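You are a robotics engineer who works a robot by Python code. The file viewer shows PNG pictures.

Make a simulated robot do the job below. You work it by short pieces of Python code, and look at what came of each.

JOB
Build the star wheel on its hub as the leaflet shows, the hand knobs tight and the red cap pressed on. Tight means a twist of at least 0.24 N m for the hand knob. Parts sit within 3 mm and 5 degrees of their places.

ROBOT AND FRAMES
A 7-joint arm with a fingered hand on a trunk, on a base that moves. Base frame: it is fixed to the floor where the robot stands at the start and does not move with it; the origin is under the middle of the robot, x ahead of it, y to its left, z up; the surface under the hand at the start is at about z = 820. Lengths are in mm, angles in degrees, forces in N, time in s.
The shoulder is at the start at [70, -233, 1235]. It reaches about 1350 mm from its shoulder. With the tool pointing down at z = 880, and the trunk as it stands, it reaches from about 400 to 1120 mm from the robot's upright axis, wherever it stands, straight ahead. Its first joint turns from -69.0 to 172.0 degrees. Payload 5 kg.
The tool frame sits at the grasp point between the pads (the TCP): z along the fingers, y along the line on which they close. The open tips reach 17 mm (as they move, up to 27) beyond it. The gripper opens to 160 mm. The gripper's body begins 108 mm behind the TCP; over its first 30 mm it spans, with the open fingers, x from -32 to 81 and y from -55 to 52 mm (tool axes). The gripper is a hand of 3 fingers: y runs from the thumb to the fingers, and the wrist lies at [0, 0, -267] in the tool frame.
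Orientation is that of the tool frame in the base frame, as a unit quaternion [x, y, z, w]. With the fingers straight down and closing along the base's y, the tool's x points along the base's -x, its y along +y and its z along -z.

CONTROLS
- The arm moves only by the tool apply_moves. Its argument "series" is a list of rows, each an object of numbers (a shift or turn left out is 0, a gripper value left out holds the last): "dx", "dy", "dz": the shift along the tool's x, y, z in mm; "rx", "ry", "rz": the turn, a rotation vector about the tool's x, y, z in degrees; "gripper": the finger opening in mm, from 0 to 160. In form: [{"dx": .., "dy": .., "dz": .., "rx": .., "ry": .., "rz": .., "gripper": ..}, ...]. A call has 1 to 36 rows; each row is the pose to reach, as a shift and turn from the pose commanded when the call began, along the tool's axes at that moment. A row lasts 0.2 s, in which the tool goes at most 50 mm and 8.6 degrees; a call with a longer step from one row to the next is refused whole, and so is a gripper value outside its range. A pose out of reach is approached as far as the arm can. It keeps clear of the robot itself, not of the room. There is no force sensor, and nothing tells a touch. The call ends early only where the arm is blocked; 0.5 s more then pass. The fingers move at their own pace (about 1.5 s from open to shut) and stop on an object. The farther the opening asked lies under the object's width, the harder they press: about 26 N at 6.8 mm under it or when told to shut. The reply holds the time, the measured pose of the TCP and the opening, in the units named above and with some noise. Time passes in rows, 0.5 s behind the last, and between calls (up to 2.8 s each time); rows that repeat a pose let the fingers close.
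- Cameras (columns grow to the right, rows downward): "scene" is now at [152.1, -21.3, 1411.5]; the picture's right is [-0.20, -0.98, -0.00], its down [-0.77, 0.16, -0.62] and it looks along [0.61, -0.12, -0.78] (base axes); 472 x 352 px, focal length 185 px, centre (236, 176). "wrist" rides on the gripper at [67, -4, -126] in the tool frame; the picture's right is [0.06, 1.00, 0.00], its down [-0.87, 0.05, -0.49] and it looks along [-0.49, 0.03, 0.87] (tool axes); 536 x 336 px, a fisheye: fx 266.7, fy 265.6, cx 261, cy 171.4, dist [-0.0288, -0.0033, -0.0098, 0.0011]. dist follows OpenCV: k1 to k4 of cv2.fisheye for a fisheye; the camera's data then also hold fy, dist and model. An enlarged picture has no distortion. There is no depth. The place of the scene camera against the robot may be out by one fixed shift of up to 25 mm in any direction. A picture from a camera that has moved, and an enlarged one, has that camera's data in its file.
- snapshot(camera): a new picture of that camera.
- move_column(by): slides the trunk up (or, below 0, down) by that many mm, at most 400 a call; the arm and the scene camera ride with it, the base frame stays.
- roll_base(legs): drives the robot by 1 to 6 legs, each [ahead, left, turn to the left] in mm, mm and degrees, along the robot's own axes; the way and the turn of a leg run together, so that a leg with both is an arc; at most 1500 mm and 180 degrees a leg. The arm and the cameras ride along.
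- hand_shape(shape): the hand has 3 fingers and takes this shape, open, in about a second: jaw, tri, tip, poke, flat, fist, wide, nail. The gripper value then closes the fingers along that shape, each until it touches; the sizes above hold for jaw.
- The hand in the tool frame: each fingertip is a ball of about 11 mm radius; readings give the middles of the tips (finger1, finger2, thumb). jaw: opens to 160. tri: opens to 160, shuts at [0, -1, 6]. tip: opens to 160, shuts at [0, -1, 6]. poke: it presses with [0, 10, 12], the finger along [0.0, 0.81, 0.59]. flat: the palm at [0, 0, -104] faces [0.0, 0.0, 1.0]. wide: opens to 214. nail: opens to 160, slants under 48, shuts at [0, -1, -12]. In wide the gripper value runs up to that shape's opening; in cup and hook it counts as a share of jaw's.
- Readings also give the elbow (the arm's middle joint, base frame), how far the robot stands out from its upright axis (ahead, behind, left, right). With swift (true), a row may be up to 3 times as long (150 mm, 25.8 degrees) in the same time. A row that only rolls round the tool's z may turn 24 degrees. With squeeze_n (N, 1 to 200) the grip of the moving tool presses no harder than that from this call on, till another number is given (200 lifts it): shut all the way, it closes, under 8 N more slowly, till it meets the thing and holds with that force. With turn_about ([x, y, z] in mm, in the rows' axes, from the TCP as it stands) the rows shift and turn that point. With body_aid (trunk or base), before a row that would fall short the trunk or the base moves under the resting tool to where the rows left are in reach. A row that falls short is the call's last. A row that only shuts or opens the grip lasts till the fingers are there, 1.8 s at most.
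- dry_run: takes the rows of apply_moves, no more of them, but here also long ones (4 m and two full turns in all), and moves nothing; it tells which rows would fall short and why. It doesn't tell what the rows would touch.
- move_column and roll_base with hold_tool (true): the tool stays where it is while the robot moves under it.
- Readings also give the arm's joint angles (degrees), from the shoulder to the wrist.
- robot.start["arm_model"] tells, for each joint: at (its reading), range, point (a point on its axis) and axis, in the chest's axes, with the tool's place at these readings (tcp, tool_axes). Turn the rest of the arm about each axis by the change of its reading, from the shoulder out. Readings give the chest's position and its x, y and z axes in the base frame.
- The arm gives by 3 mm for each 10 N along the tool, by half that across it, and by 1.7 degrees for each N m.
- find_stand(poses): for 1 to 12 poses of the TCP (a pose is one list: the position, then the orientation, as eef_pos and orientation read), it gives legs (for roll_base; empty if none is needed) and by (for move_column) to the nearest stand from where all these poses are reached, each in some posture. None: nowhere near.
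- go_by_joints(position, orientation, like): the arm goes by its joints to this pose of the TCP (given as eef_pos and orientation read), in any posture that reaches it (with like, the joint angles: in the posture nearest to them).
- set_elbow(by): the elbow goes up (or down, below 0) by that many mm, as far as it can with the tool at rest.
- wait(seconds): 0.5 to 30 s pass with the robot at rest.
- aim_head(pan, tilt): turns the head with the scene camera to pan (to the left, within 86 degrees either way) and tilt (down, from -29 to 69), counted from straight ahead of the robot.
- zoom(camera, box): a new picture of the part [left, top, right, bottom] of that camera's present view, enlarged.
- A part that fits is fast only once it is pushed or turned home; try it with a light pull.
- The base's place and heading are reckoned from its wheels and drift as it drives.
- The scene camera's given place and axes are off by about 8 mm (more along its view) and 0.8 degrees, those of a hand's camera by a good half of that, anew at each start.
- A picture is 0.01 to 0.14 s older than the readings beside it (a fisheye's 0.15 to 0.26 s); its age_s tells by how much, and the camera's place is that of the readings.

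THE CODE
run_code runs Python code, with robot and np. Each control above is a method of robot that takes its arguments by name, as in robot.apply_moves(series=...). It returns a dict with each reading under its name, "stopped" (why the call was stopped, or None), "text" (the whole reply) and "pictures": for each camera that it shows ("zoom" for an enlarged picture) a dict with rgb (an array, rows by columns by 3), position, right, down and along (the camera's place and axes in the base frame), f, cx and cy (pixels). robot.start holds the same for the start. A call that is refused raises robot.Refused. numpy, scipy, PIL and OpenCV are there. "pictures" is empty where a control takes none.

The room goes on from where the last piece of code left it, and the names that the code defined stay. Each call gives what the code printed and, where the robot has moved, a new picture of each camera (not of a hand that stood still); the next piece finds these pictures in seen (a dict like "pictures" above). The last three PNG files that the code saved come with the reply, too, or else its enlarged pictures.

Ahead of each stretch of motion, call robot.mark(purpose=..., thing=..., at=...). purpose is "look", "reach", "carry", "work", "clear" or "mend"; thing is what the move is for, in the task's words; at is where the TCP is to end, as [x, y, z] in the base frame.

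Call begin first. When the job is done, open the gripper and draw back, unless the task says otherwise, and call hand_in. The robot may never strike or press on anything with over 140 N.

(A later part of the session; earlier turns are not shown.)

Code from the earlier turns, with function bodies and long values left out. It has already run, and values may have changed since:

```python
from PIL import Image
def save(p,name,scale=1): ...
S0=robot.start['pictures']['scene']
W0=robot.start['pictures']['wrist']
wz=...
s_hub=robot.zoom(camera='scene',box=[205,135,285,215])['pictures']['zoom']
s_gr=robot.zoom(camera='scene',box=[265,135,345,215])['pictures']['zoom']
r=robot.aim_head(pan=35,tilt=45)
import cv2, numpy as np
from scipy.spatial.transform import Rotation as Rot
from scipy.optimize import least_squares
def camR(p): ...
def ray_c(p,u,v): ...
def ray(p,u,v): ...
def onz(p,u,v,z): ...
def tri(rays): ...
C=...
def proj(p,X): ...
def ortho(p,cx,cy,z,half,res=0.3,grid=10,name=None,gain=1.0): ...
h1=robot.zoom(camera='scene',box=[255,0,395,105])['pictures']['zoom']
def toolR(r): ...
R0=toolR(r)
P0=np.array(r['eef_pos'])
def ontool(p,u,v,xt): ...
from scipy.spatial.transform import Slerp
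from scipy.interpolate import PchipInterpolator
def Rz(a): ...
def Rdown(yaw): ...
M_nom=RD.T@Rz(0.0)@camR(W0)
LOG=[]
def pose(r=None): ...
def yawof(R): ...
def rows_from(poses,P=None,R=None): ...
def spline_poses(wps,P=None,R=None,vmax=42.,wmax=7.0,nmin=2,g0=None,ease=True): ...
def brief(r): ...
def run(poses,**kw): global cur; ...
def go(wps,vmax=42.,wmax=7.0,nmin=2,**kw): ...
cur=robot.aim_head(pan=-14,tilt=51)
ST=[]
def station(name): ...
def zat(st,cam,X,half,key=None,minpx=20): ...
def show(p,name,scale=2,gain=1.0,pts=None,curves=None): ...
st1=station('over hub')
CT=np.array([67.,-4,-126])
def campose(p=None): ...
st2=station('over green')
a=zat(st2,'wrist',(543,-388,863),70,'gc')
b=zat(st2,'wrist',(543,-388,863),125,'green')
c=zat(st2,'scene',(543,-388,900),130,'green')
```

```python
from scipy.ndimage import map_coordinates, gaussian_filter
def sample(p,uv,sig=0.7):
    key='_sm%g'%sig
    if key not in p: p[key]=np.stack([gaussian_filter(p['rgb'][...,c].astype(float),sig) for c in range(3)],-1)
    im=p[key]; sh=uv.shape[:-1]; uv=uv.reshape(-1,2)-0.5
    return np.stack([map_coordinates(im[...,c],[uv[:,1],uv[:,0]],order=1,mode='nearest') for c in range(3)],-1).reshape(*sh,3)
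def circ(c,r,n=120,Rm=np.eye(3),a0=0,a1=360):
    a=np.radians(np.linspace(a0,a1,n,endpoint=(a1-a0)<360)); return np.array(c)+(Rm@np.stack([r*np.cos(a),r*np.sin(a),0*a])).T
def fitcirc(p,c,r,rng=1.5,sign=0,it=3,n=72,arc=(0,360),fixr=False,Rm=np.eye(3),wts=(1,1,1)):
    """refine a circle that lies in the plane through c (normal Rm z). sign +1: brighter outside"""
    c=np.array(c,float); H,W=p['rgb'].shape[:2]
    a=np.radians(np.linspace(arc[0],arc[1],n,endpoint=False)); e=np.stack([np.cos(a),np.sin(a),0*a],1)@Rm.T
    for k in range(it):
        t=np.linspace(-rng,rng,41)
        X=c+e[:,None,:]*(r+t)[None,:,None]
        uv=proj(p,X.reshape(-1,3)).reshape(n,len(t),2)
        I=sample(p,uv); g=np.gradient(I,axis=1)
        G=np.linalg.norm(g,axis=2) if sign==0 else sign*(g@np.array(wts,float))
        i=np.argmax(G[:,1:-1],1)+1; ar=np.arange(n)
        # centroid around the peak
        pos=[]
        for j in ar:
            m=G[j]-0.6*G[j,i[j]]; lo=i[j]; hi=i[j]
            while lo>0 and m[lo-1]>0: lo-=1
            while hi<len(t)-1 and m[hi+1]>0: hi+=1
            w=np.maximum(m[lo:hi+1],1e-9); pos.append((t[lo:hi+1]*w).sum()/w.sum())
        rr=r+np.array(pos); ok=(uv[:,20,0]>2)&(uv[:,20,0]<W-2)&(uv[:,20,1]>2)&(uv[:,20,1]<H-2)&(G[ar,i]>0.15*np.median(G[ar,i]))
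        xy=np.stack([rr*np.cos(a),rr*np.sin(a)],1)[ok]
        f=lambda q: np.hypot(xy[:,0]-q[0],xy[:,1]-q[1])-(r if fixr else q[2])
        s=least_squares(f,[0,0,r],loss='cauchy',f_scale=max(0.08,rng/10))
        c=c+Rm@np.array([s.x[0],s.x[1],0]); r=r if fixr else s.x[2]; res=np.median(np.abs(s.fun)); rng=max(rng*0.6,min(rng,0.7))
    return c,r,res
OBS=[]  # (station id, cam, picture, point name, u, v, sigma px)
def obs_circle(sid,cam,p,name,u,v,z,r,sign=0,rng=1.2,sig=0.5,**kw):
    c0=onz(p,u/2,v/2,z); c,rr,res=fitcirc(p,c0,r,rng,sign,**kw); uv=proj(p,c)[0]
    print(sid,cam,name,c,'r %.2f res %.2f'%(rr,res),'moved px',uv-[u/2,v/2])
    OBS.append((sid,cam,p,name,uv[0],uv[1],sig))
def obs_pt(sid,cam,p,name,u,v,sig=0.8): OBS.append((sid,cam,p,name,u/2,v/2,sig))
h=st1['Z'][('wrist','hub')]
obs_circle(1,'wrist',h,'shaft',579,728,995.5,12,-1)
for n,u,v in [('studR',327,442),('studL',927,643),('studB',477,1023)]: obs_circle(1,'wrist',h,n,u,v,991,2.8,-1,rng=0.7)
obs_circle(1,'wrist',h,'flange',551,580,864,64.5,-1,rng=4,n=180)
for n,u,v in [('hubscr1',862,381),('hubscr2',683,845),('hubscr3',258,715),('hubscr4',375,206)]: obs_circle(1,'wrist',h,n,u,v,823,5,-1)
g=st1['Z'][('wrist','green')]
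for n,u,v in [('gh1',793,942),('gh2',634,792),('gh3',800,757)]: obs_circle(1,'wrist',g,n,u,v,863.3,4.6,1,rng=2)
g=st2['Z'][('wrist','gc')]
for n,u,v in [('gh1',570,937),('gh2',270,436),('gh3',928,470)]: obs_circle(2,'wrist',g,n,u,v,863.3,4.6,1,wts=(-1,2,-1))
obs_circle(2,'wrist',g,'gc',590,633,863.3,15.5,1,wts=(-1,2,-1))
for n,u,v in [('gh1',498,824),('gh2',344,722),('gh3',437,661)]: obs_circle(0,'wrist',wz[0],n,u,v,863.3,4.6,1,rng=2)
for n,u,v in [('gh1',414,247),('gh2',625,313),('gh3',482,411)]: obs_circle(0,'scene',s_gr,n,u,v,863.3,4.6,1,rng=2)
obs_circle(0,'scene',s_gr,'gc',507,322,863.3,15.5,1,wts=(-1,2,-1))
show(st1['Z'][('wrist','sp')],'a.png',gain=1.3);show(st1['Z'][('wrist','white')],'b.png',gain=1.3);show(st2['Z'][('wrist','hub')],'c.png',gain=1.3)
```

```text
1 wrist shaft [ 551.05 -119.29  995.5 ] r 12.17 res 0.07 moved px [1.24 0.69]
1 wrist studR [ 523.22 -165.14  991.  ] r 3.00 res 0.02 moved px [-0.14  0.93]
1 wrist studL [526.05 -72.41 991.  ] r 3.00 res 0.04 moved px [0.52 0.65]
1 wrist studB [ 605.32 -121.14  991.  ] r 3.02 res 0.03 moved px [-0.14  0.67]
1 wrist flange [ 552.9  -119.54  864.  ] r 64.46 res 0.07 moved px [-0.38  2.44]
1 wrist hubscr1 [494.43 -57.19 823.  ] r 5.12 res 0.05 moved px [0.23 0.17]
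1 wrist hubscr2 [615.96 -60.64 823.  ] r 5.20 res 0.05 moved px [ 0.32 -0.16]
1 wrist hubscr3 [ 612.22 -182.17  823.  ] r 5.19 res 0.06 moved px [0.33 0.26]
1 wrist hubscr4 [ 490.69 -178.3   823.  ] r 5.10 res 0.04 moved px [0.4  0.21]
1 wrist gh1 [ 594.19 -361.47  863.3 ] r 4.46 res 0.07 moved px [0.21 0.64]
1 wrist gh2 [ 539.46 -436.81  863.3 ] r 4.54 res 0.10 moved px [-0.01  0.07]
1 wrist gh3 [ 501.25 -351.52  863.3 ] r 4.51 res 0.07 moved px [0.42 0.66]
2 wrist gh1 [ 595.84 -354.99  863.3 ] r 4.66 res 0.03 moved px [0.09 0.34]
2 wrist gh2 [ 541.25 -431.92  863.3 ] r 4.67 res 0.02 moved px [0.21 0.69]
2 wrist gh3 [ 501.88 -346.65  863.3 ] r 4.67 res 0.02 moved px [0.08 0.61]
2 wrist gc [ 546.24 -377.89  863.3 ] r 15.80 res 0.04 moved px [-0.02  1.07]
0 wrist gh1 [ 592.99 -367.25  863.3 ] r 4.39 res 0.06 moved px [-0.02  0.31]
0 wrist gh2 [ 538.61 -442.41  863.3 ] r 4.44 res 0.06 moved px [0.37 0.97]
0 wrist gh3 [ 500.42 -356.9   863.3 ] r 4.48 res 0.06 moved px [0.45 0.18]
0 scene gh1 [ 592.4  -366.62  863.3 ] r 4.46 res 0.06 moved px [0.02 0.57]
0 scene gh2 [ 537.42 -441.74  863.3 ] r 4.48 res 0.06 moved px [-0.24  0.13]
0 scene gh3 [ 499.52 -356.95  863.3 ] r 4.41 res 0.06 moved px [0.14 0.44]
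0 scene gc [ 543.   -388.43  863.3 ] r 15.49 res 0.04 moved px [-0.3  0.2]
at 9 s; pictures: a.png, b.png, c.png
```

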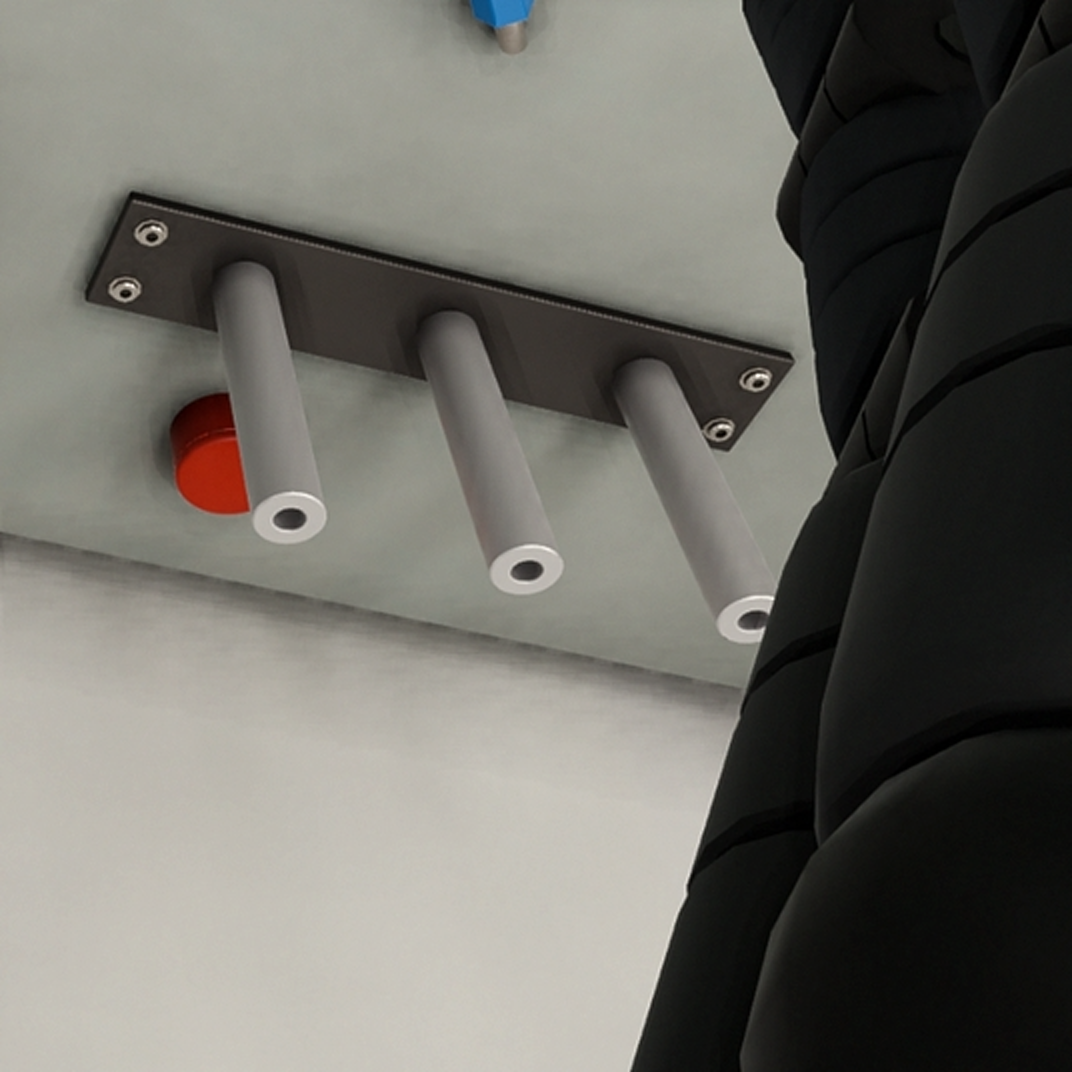

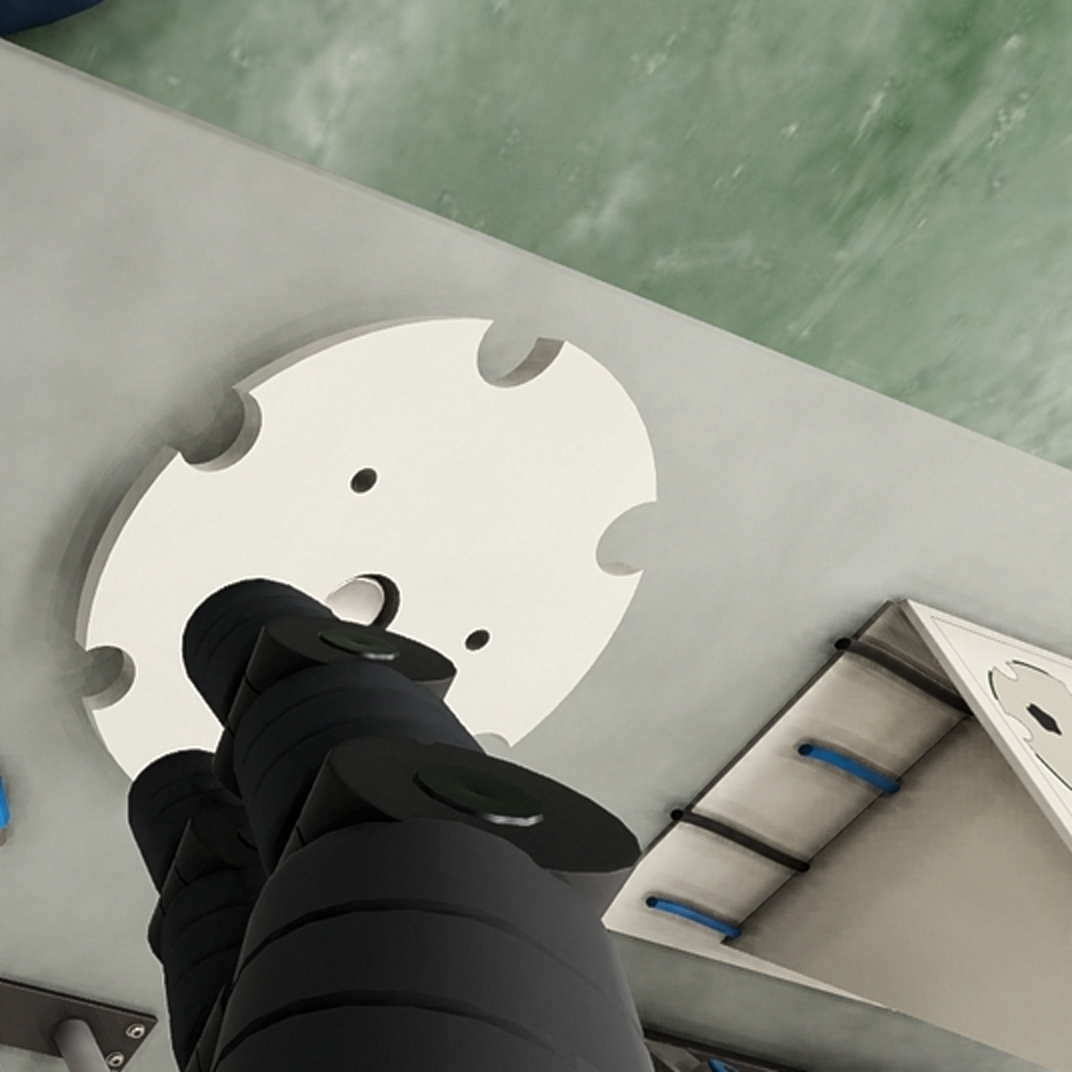

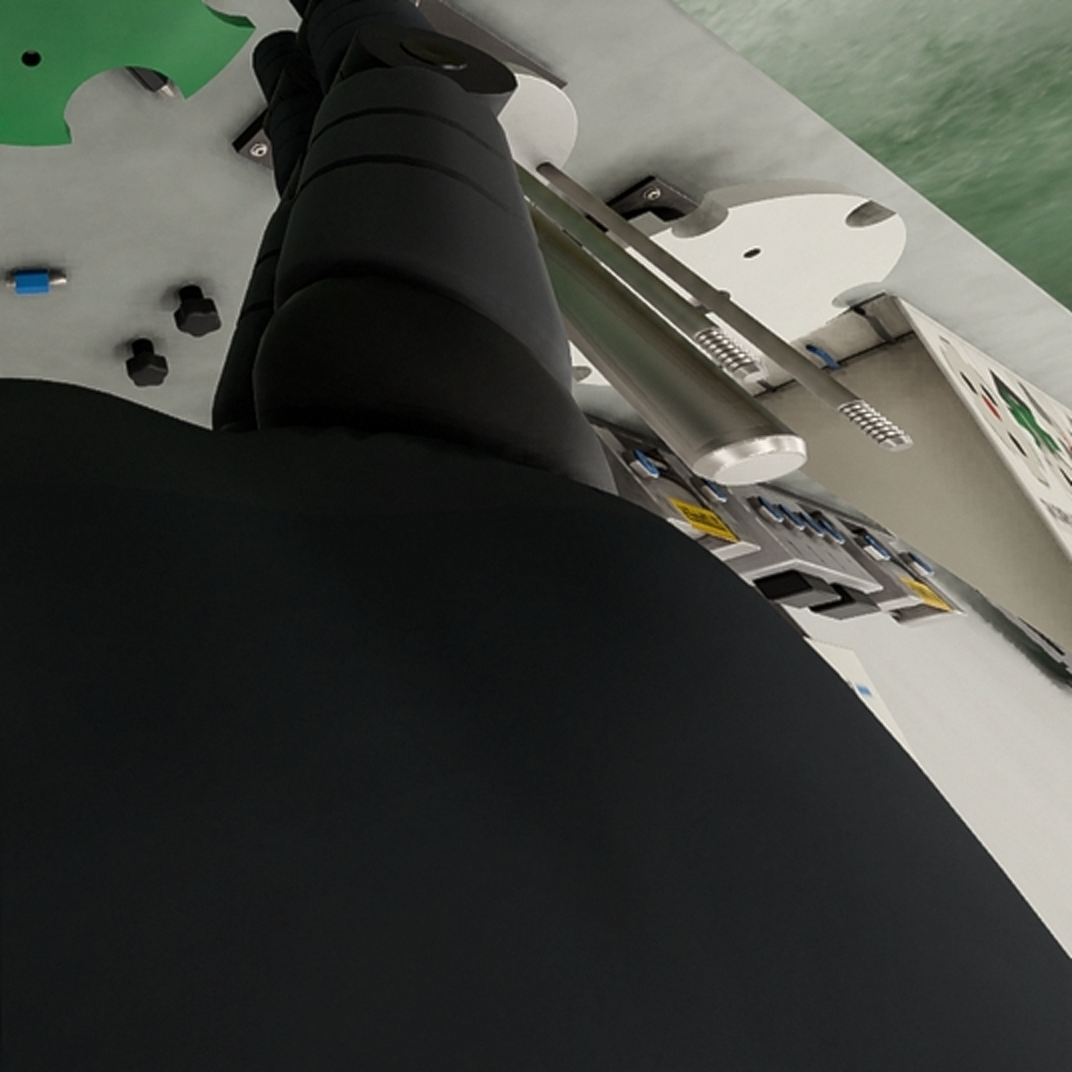

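```python
def tips_world(st):
    P,R=campose(st['wrist']); return P+np.array(st['r']['fingertips'])@R.T
T2=tips_world(st2)
for i,k in enumerate(['f1','f2','th']): zat(st2,'wrist',T2[i],22,k)
zat(st2,'scene',T2[:2].mean(0),40,'f12');zat(st2,'scene',T2[2],40,'th')
def sphere_curve(p,X,r):
    d=X-np.array(p['position']); D=np.linalg.norm(d); d/=D
    a=np.cross(d,[1,0,0.]); a/=np.linalg.norm(a); b=np.cross(d,a)
    return circ(X,r*D/np.sqrt(D*D-r*r),200,np.stack([a,b,d],1))
def tile(ps,name,gain=2.0,curves=None,size=536,cols=2):
    ims=[]
    for i,p in enumerate(ps):
        sc=size/p['rgb'].shape[1]
        show(p,'/tmp/t.png',scale=sc,gain=gain if np.isscalar(gain) else gain[i],curves=None if curves is None else curves[i]); im=np.array(Image.open('/tmp/t.png'))
        out=np.zeros((size,size,3),np.uint8); out[:im.shape[0],:im.shape[1]]=im[:size,:size]; ims.append(out)
    while len(ims)%cols: ims.append(np.zeros((size,size,3),np.uint8))
    Image.fromarray(np.vstack([np.hstack(ims[i:i+cols]) for i in range(0,len(ims),cols)])).save(name)
ps=[st2['Z'][('wrist',k)] for k in ['f1','f2','th']]+[st2['Z'][('scene','f12')],st2['Z'][('scene','th')],st1['Z'][('scene','hand')]]
T1=tips_world(st1)
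tile(ps,'a.png',curves=[[sphere_curve(p,X,11) for X in (T2 if i<5 else T1)] for i,p in enumerate(ps)],cols=3,size=536)
show(st1['Z'][('scene','hub')],'b.png');show(st1['Z'][('scene','hand')],'c.png')
```

```text
at 9 s; pictures: a.png, b.png, c.png
```

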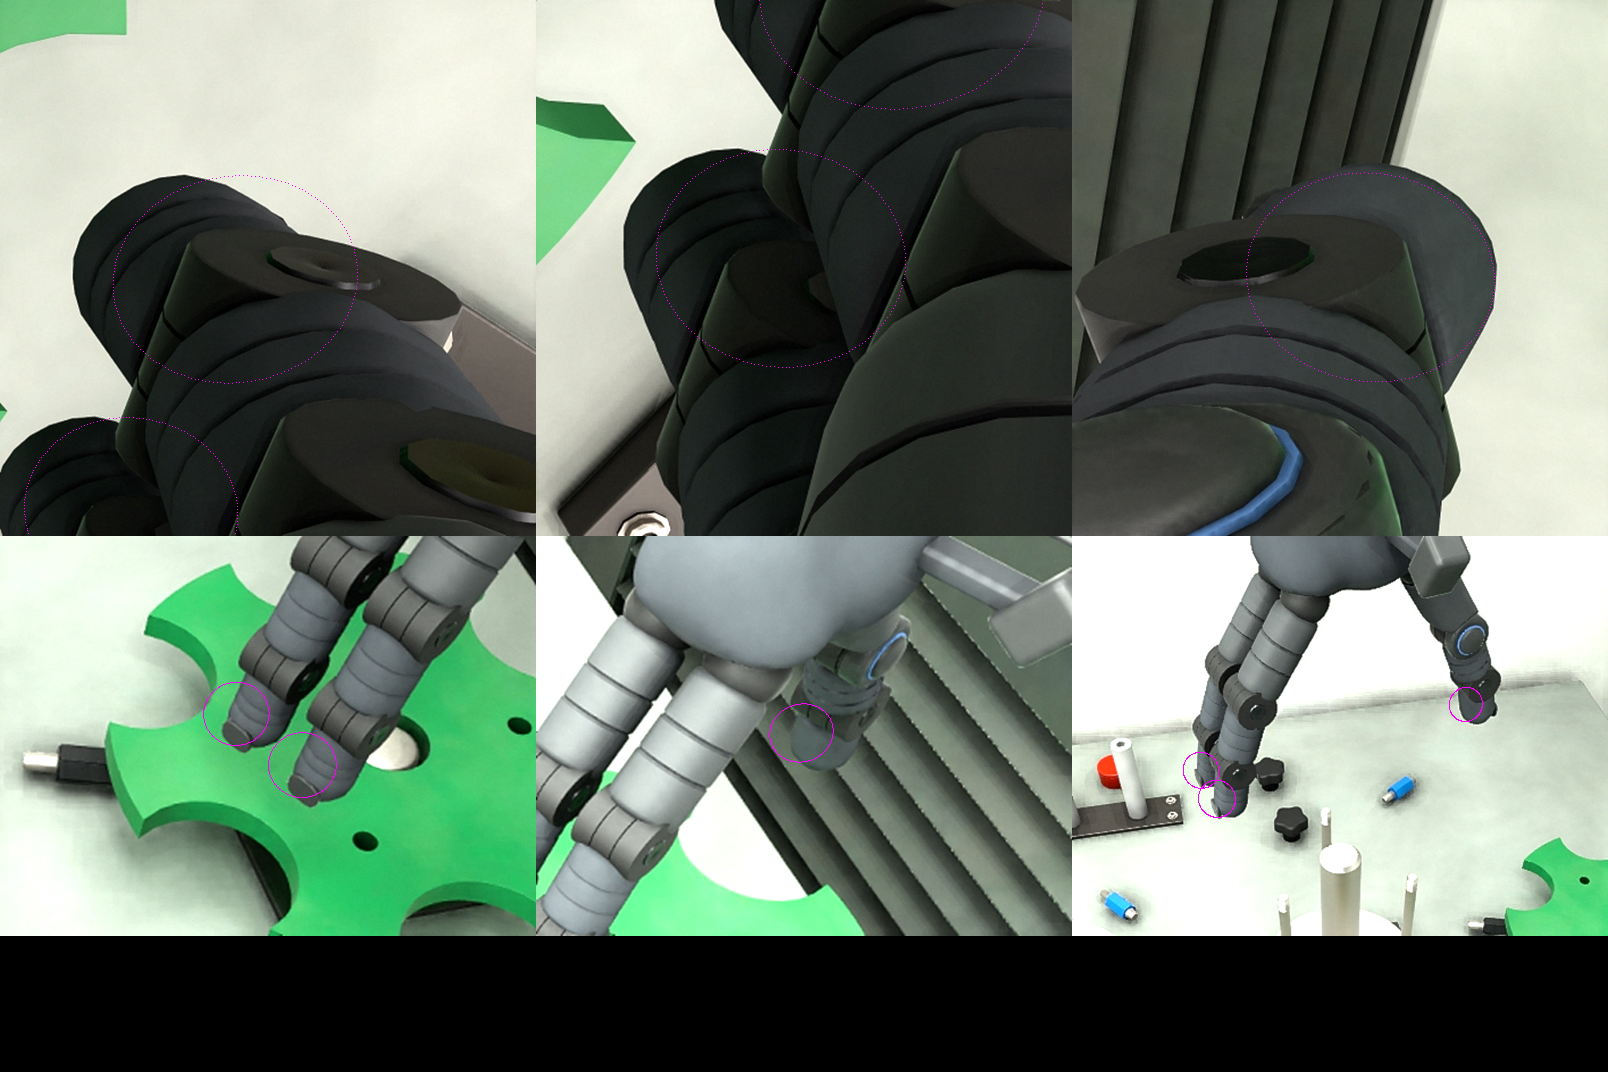

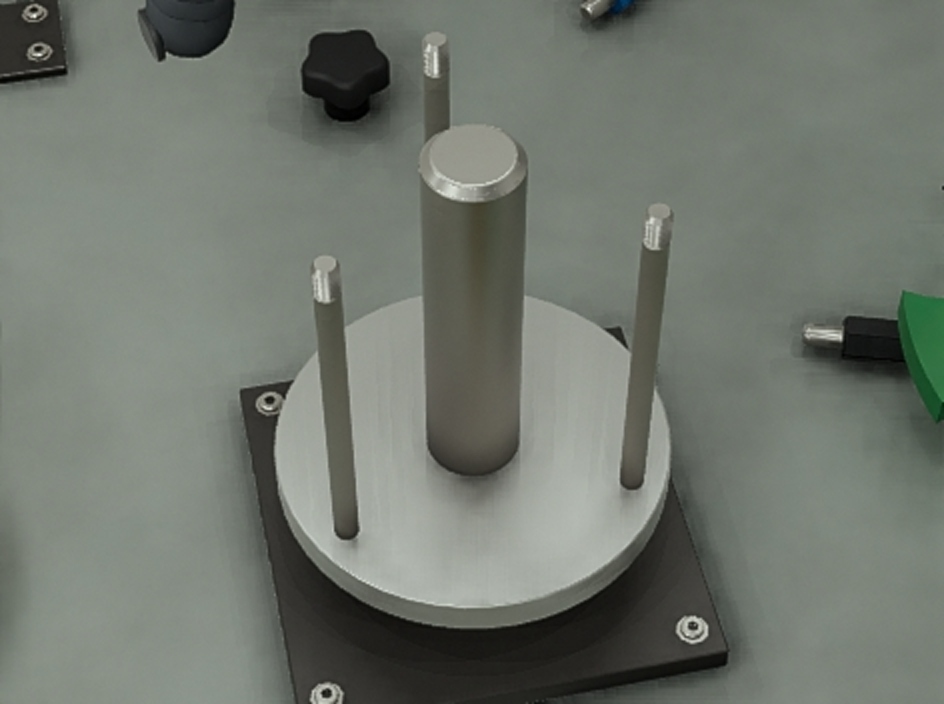

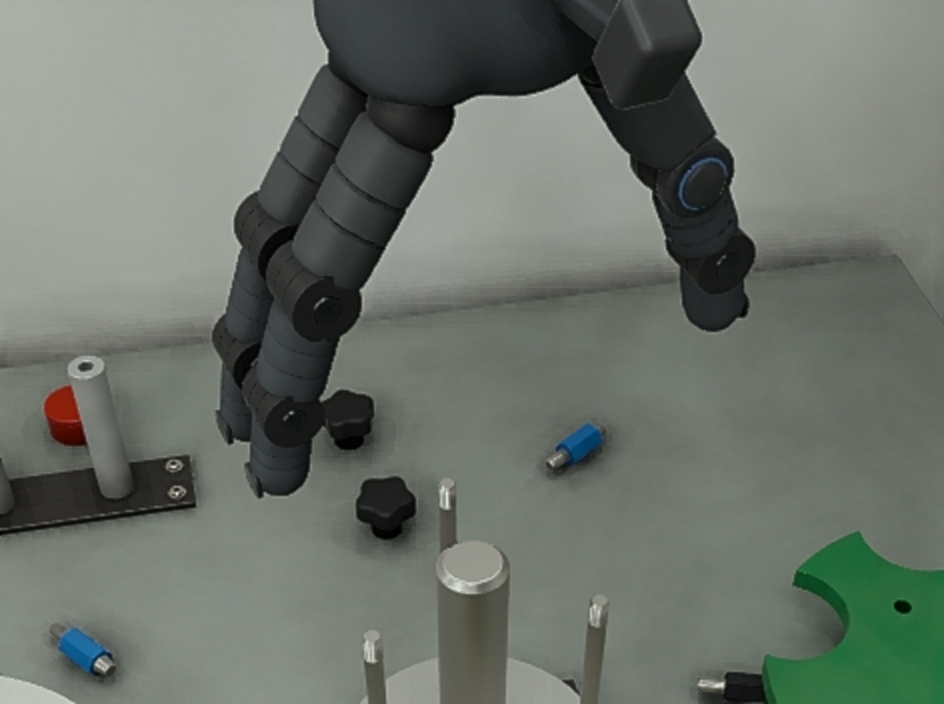

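```python
def fitsphere(p,u,v,rad,a0,a1,rng=20,n=40):
    """edge points on an arc (image angles, deg; 0=right, 90=down); dark inside"""
    uv0=np.array([u,v],float)
    for it in range(3):
        a=np.radians(np.linspace(a0,a1,n)); t=np.linspace(rad-rng,rad+rng,int(8*rng)+1)
        uv=uv0+np.stack([np.cos(a),np.sin(a)],1)[:,None,:]*t[None,:,None]
        G=np.gradient(sample(p,uv).sum(2),axis=1); i=G.argmax(1)
        E=uv[np.arange(n),i]; D=np.array([ray_c(p,*e) for e in E])
        f=lambda q: np.arccos(D@ray_c(p,q[0],q[1]))*p['f']-q[2]
        s=least_squares(f,[*uv0,rad*0.8],loss='cauchy',f_scale=0.5); uv0=s.x[:2]; rad=np.median(np.linalg.norm(E-uv0,axis=1))
    return uv0,s.x[2]/p['f'],np.median(abs(s.fun))
TIPOBS=[]
for k,i,u,v,rad,a0,a1 in [('f1',0,180,268,98,150,290),('f2',1,195,252,104,160,280),('th',2,295,275,120,240,390)]:
    p=st2['Z'][('wrist',k)]; uv,ang,res=fitsphere(p,u,v,rad,a0,a1,25)
    d=np.linalg.norm(T2[i]-p['position']); o,dd=ray(p,*uv); P,R=campose(st2['wrist'])
    print(k,uv,'r %.2f'%(np.sin(ang)*d),res,'in tool',R.T@(o+dd*d-P),st2['r']['fingertips'][i])
    TIPOBS.append((2,'wrist',p,i,uv[0],uv[1],0.7/d*p['f']))
sc=472/536
for sid,p,T,i,u,v,rad,a0,a1 in [(2,st2['Z'][('scene','f12')],T2,0,329*sc,(772-536)*sc,26,-10,90),(2,st2['Z'][('scene','f12')],T2,1,262*sc,(718-536)*sc,25,-10,90),(2,st2['Z'][('scene','th')],T2,2,(823-536)*sc,(740-536)*sc,28,20,190),
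   (1,st1['Z'][('scene','hand')],T1,0,281/2,467/2,14,-20,120),(1,st1['Z'][('scene','hand')],T1,2,713/2,300/2,15,60,200),(0,h1,P0+np.array(r['fingertips'])@R0.T,2,659/2,638/2,16,70,210),(0,h1,P0+np.array(r['fingertips'])@R0.T,0,172/2,549/2,12,0,130)]:
    uv,ang,res=fitsphere(p,u,v,rad,a0,a1,5); d=np.linalg.norm(T[i]-p['position'])
    print(sid,i,uv,[u,v],'r %.2f'%(np.sin(ang)*d),res, 'off',ray(p,*uv)[0]+ray(p,*uv)[1]*d-T[i])
    if sid>0: TIPOBS.append((sid,'scene',p,i,uv[0],uv[1],1.0/d*p['f']))
hs=st1['Z'][('scene','hub')]
obs_circle(1,'scene',hs,'shaft',473,155,995.5,12,-1,arc=(100,260),fixr=True,rng=1.0)
for n,u,v in [('studL',325,264),('studR',659,212),('studB',435,39),('hubscr1',326,695),('hubscr2',270,403),('hubscr4',692,628)]: obs_pt(1,'scene',hs,n,u,v,0.6)
obs_circle(1,'scene',hs,'flange',473,450,864,64.5,-1,rng=2.5,arc=(100,260),fixr=True)
g=st2['Z'][('scene','green')]
for n,u,v in [('gh2',589,401),('gh3',421,526)]: obs_circle(2,'scene',g,n,u,v,863.3,4.6,1,rng=2)
hs=st2['Z'][('scene','hub')]
show(hs,'a.png')
for k,o in C.items():
    if k in('gh1','gh2','gh3','gc','studLb'): continue
    for p,u,v in o: obs_pt(0,'scene' if p['rgb'].shape[0]==352 else 'wrist',p,k,u,v,0.8)
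obs_pt(0,'scene',s_hub,'hubscr4',609,554)
sp=st1['Z'][('wrist','sp')]
for n,u,v in [('sp1',290,517),('sp2',527,569),('scr1',719,430),('scr2',756,380),('scr3',124,290),('scr4',151,233)]: obs_pt(1,'wrist',sp,n,u,v)
w=st1['Z'][('wrist','white')]
for n,u,v in [('wh3',363,480),('wh2',477,639)]: obs_pt(1,'wrist',w,n,u,v)
h=st2['Z'][('wrist','hub')]
for n,u,v in [('shaft',759,467),('wh3',752,253),('hubscr3',259,149),('studL',899,446)]: obs_pt(2,'wrist',h,n,u,v,1.0)
obs_pt(2,'wrist',st2['Z'][('wrist','green')],'hubscr3',855,830)
hh=st1['Z'][('scene','hand')]
for n,u,v in [('sp1',85,366),('scr3',174,466),('scr4',177,492),('gh1',902,606)]: obs_pt(1,'scene',hh,n,u,v)
```

```text
f1 [177.75 270.37] r 10.20 0.271924674902003 in tool [14.7  86.25  8.07] [15.0, 90.4, 5.3]
f2 [196.48 249.89] r 10.33 0.29704024550940034 in tool [-15.67  86.47   8.12] [-15.1, 89.9, 6.1]
th [298.71 273.98] r 11.77 0.33608295541972666 in tool [  1.06 -92.79   4.77] [0.6, -92.4, 4.8]
2 0 [281.68 199.83] [289.7164179104478, 207.82089552238807] r 13.37 0.27207803712979484 off [-1.82 -5.18  1.75]
2 1 [218.96 148.38] [230.71641791044775, 160.26865671641792] r 15.67 0.4157761601227783 off [ 0.72 -4.31  2.98]
2 2 [253.6  179.83] [252.73134328358208, 179.6417910447761] r 11.65 0.2461358030804046 off [-5.95 -6.02  0.28]
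1 0 [138.84 231.68] [140.5, 233.5] r 11.03 0.211782893845041 off [-1.08 -7.4  -0.81]
1 2 [357.08 149.16] [356.5, 150.0] r 12.10 0.1583263942460702 off [-3.08 -7.15  0.22]
0 2 [331.76 316.12] [329.5, 319.0] r 12.45 0.21251811131515463 off [-0.48 -0.   -1.44]
0 0 [ 85.86 271.91] [86.0, 274.5] r 10.47 0.12805582171287178 off [-0.12  0.38  0.11]
1 scene shaft [ 551.41 -125.65  995.5 ] r 12.00 res 0.17 moved px [-0.05  0.96]
1 scene flange [ 544.58 -123.47  864.  ] r 64.50 res 0.22 moved px [0.07 4.33]
2 scene gh2 [ 537.83 -442.    863.3 ] r 4.49 res 0.07 moved px [ 0.22 -0.01]
2 scene gh3 [ 499.84 -357.17  863.3 ] r 4.55 res 0.06 moved px [0.08 0.59]
at 9 s; pictures: a.png
```

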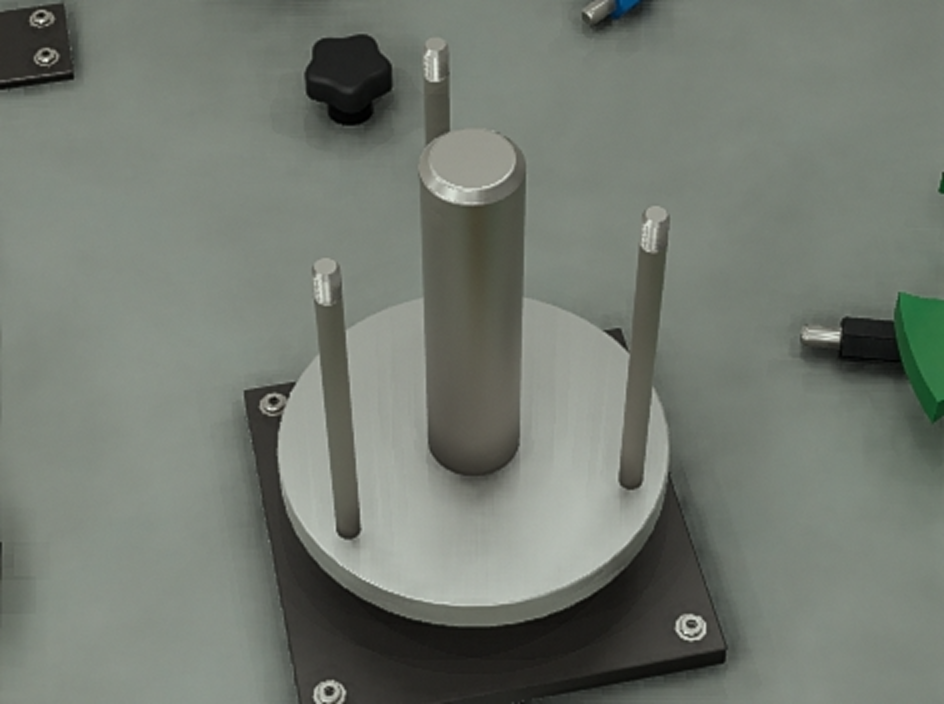

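```python
OBS=[o for o in OBS if not(o[1]=='scene' and o[3]=='flange')]
TIPOBS=[t for t in TIPOBS if not(t[0]==2 and t[1]=='scene' and t[3]<2)]
p=st2['Z'][('scene','f12')]
TIPOBS+=[(2,'scene',p,0,329*sc,(771-536)*sc,4.0),(2,'scene',p,1,262*sc,(717-536)*sc,4.0),(0,'scene',h1,2,331.0,317.5,1.5),(0,'scene',h1,0,85.86,271.9,1.5)]
st0=dict(name='start',r=robot.start,wrist=W0,scene=S0,Z={})
STS={0:st0,1:st1,2:st2}
def ex(w): return Rot.from_rotvec(np.radians(w)).as_matrix()
def BA(sig_e=2.0,sig_w=0.25,verbose=True):
    names=sorted({o[3] for o in OBS}); sids=sorted(STS)
    X0={}
    for n in names:
        rs=[ray(o[2],o[4],o[5]) for o in OBS if o[3]==n]
        X0[n]=tri(rs)[0] if len({(o[0],o[1]) for o in OBS if o[3]==n})>1 else None
    names=[n for n in names if X0[n] is not None]
    ob=[o for o in OBS if o[3] in names]
    cp={s:campose(STS[s]['wrist']) for s in sids}
    rc=[ray_c(o[2],o[4],o[5]) for o in ob]; rt=[ray_c(t[2],t[4],t[5]) for t in TIPOBS]
    Rcs={id(o[2]):camR(o[2]) for o in ob+TIPOBS}
    def unpack(x):
        q=dict(tw=x[0:3],ww=x[3:6],ts=x[6:9],ws=x[9:12],sh=x[12:15]); k=15
        for s in sids: q[s]=x[k:k+12]; k+=12
        q['X']={n:x[k+3*i:k+3*i+3] for i,n in enumerate(names)}; return q
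    def res(x):
        q=unpack(x); out=[]
        tool={s:(cp[s][0]+q[s][:3],ex(q[s][3:6])@cp[s][1]) for s in sids}
        Ew=M_nom@ex(q['ww']); Es=ex(q['ws']); Ess={s:ex(q[s][9:12]) for s in sids}
        def cam(s,c,p):
            if c=='wrist': return tool[s][0]+tool[s][1]@(CT+q['tw']),tool[s][1]@Ew
            Rc=Rcs[id(p)]; return p['position']+Rc@q['ts']+q['sh']+q[s][6:9],Ess[s]@Rc@Es
        def e(o,d,X):
            c,Rm=cam(o[0],o[1],o[2]); v=Rm.T@(X-c)
            return (v[:2]/v[2]-d[:2]/d[2])*o[2]['f']/o[6]
        for o,d in zip(ob,rc): out.append(e(o,d,q['X'][o[3]]))
        for t,d in zip(TIPOBS,rt): out.append(e(t,d,tool[t[0]][0]+tool[t[0]][1]@np.array(STS[t[0]]['r']['fingertips'][t[3]])))
        out+=[q['tw']/3,q['ww']/0.4,q['ts']/6,q['ws']/0.6,q['sh']/12]
        for s in sids: out+=[q[s][:3]/sig_e,q[s][3:6]/sig_w,q[s][6:9]/0.4,q[s][9:12]/0.04]
        X=q['X']
        for grp in (['gh1','gh2','gh3','gc'],['wh1','wh2','wh3','wc'],['studL','studR','studB'],['hubscr1','hubscr2','hubscr3','hubscr4'],['scr1','scr2','scr3','scr4']):
            z=np.array([X[n][2] for n in grp if n in X]); out.append((z-z.mean())/0.15)
        return np.concatenate(out)
    x0=np.concatenate([np.zeros(15+12*len(sids))]+[X0[n] for n in names])
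    s=least_squares(res,x0,loss='soft_l1',f_scale=1.5,x_scale='jac',max_nfev=60); q=unpack(s.x)
    cov=np.linalg.inv(s.jac.T@s.jac); sd=np.sqrt(np.diag(cov))
    if verbose:
        print('cost',s.cost,'n',len(s.fun)-len(s.x))
        for i,k in enumerate(['tw','ww','ts','ws','sh']): print(k,q[k],'+-',sd[3*i:3*i+3])
        for k in sids: print('st',k,q[k])
        for n in names: print(n,q['X'][n])
        for o,e in zip(ob+TIPOBS,s.fun[:2*len(ob+TIPOBS)].reshape(-1,2)):
            if np.abs(e).max()>2: print('  big',o[0],o[1],o[3],e)
    return q
Q=BA()
Q2=BA(0.3,0.04,True)
```

```text
cost 13.951775494610654 n 136
tw [ 0.44  2.62 -4.06] +- [0.62 0.7  0.53]
ww [0.35 0.06 0.1 ] +- [0.2  0.18 0.15]
ts [-2.05  7.36 -7.18] +- [3.89 4.91 5.31]
ws [-0.09  0.13 -0.34] +- [0.18 0.16 0.16]
sh [12.57  3.43  0.04] +- [2.55 4.02 7.11]
st 0 [ 0.22  1.17 -0.62  0.07  0.07  0.15  0.06  0.02 -0.09  0.   -0.01  0.01]
st 1 [ 0.27  0.01  0.28  0.02  0.09  0.16 -0.02 -0.    0.08  0.   -0.   -0.  ]
st 2 [-0.79 -1.31  0.33  0.01 -0.04 -0.31 -0.03 -0.01  0.01 -0.    0.   -0.01]
gc [ 541.58 -378.13  871.36]
gh1 [ 590.12 -356.13  871.39]
gh2 [ 536.38 -431.04  871.36]
gh3 [ 498.36 -347.14  871.33]
hubscr1 [490.76 -55.57 831.12]
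hubscr2 [610.86 -59.02 831.1 ]
hubscr3 [ 607.37 -179.17  831.1 ]
hubscr4 [ 487.26 -175.64  831.12]
scr1 [845.94 209.63 826.87]
scr2 [821.77 210.11 826.86]
scr3 [839.81  -0.76 826.87]
scr4 [815.72  -0.09 826.86]
shaft [ 548.21 -117.16 1001.83]
sp1 [828.55  34.79 915.57]
sp2 [830.44 104.88 915.32]
sp3 [831.98 174.84 916.27]
studB [ 601.89 -118.87  996.99]
studL [523.41 -70.61 996.99]
studR [ 520.77 -162.61  997.  ]
wc [556.23 142.85 872.2 ]
wh1 [603.54 118.08 872.2 ]
wh2 [554.19 195.65 872.19]
wh3 [511.66 114.32 872.2 ]
cost 25.954115593161216 n 136
tw [ 0.26  2.06 -3.99] +- [0.5  0.48 0.5 ]
ww [0.39 0.26 0.09] +- [0.14 0.1  0.07]
ts [ 0.49  8.31 -6.83] +- [3.2  4.9  5.34]
ws [-0.07  0.03 -0.3 ] +- [0.15 0.09 0.1 ]
sh [14.46  4.76  0.15] +- [1.65 3.16 7.06]
st 0 [-0.06  0.08 -0.15  0.02  0.01  0.03  0.04  0.02 -0.06  0.   -0.01  0.01]
st 1 [ 0.19  0.01  0.17 -0.01 -0.01  0.03 -0.03 -0.01  0.06  0.01 -0.   -0.01]
st 2 [-0.13 -0.1  -0.02 -0.    0.01 -0.15  0.    0.    0.   -0.   -0.    0.  ]
gc [ 541.77 -376.98  871.96]
gh1 [ 589.92 -354.93  872.01]
gh2 [ 536.72 -429.63  871.97]
gh3 [ 498.66 -346.23  871.9 ]
hubscr1 [490.9  -55.32 832.28]
hubscr2 [610.66 -58.76 832.27]
hubscr3 [ 606.94 -178.5   832.26]
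hubscr4 [ 487.37 -174.98  832.28]
scr1 [845.54 209.37 828.18]
scr2 [821.4  209.84 828.17]
scr3 [839.1   -0.65 828.17]
scr4 [815.07   0.02 828.16]
shaft [ 548.08 -117.07 1002.35]
sp1 [827.97  34.64 916.55]
sp2 [829.91 104.58 916.39]
sp3 [831.51 174.41 917.43]
studB [ 601.57 -118.78  997.61]
studL [523.36 -70.65 997.63]
studR [ 520.7  -162.34  997.61]
wc [556.26 142.54 873.44]
wh1 [603.46 117.83 873.44]
wh2 [554.24 195.25 873.44]
wh3 [511.71 114.09 873.44]
  big 2 wrist wh3 [-2.29  0.96]
at 9 s; pictures: none, as the robot has not moved
```

```python
def cal(p,q=None,sid=None):
    q=q or Q; o=dict(p)
    if p['rgb'].shape[:2]==(352,472):
        Rc=camR(p); pos=p['position']+Rc@q['ts']+q['sh']; Rm=Rc@ex(q['ws'])
        if sid is not None: pos=pos+q[sid][6:9]; Rm=ex(q[sid][9:12])@Rm
    else:
        P,R=campose(p)
        if sid is not None: P=P+q[sid][:3]; R=ex(q[sid][3:6])@R
        pos=P+R@(CT+q['tw']); Rm=R@M_nom@ex(q['ww'])
    o['position']=pos; o['right'],o['down'],o['along']=Rm.T; return o
g=cal(st2['Z'][('wrist','green')],sid=2); gs=cal(s_gr,sid=0)
gc=Q['X']['gc']
hol=np.array([Q['X'][k]-gc for k in ('gh1','gh2','gh3')]); ang=np.degrees(np.arctan2(hol[:,1],hol[:,0])); print(np.linalg.norm(hol,axis=1),ang)
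ga=np.mean((ang-24+60)%120-60)+24
print('ga',ga)
for k in range(6):
    a=ga+30+60*k; c=gc+102*np.array([np.cos(np.radians(a)),np.sin(np.radians(a)),0])
    c2,rr,res=fitcirc(g,c,32,2.0,-1,arc=(a+110,a+250),wts=(-1,2,-1))
    print(k,'%.1f'%a,'dist %.2f r %.2f res %.2f'%(np.linalg.norm(c2-gc),rr,res),'ang %.2f'%np.degrees(np.arctan2(*(c2-gc)[1::-1])))
for k in range(6):
    a=ga+60*k
    c2,rr,res=fitcirc(g,gc,109,2.5,-1,arc=(a-10,a+10),fixr=True,wts=(-1,2,-1),n=20,it=1); print((c2-gc)@[np.cos(np.radians(a)),np.sin(np.radians(a)),0]+109)
def wheel_curves(c,a0,Rm=np.eye(3),R=109,rp=32,dp=101.5,rh=53.5,dz=0,holes=True):
    out=[]; half=np.degrees(np.arccos((R*R+dp*dp-rp*rp)/(2*R*dp))); hp=np.degrees(np.arccos((rp*rp+dp*dp-R*R)/(2*rp*dp)))
    c=np.array(c)+Rm@np.array([0,0,dz])
    for k in range(6):
        a=a0+30+60*k; e=Rm@np.array([np.cos(np.radians(a)),np.sin(np.radians(a)),0])
        out.append(circ(c+dp*e,rp,60,Rm,a+180-hp,a+180+hp)); out.append(circ(c,R,30,Rm,a+half,a+60-half))
    if holes:
        for k in range(3):
            a=a0+120*k; out.append(circ(c+rh*(Rm@np.array([np.cos(np.radians(a)),np.sin(np.radians(a)),0])),4.5,24,Rm))
        out.append(circ(c,15.5,60,Rm))
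    return out
show(gs,'a.png',scale=3,gain=1.3,curves=wheel_curves(gc,ga)+wheel_curves(gc,ga,dz=-10,holes=False))
X=Q['X']; sh=X['shaft']; st=np.array([X[k] for k in('studB','studL','studR')]); print(st.mean(0),sh, np.linalg.norm((st-st.mean(0))[:,:2],axis=1),np.degrees(np.arctan2((st-st.mean(0))[:,1],(st-st.mean(0))[:,0])))
hw=cal(st1['Z'][('wrist','hub')],sid=1); hsn=cal(st1['Z'][('scene','hub')],sid=1)
for z in (868,870,872,874): print(z,fitcirc(hw,[548.5,-117.2,z],64,2.5,-1,n=180))
show(hsn,'b.png',scale=3,curves=[circ([548.5,-117.2,871],63.5,300),circ([548.5,-117.2,871],15,60),circ(sh,12,60)]+[circ([*s[:2],871],4,20) for s in st])
```

```text
[53.29 53.16 53.17] [ 24.37 -95.61 144.36]
ga 24.373869528806647
0 54.4 dist 103.05 r 29.68 res 0.16 ang 54.99
1 114.4 dist 101.49 r 28.89 res 0.41 ang 114.55
2 174.4 dist 98.93 r 26.99 res 0.35 ang 175.17
3 234.4 dist 103.14 r 30.47 res 0.26 ang -125.48
4 294.4 dist 100.27 r 27.97 res 0.28 ang -65.91
5 354.4 dist 101.75 r 28.82 res 0.22 ang -5.37
108.68385990841226
108.50830578975746
108.19421408932504
108.10102805276162
108.1075218706985
108.34244851182177
[ 548.69 -117.36  996.99] [ 548.21 -117.16 1001.83] [53.22 53.15 53.17] [  -1.62  118.4  -121.68]
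868 (array([ 549.5 , -117.03,  868.  ]), np.float64(64.41740806004832), np.float64(0.07057025960482122))
870 (array([ 549.2 , -117.19,  870.  ]), np.float64(64.05287742238882), np.float64(0.0702640573570612))
872 (array([ 548.9 , -117.35,  872.  ]), np.float64(63.68829387179319), np.float64(0.06979370739887258))
874 (array([ 548.61, -117.51,  874.  ]), np.float64(63.3237617559154), np.float64(0.06929821592688512))
at 9 s; pictures: a.png, b.png
```

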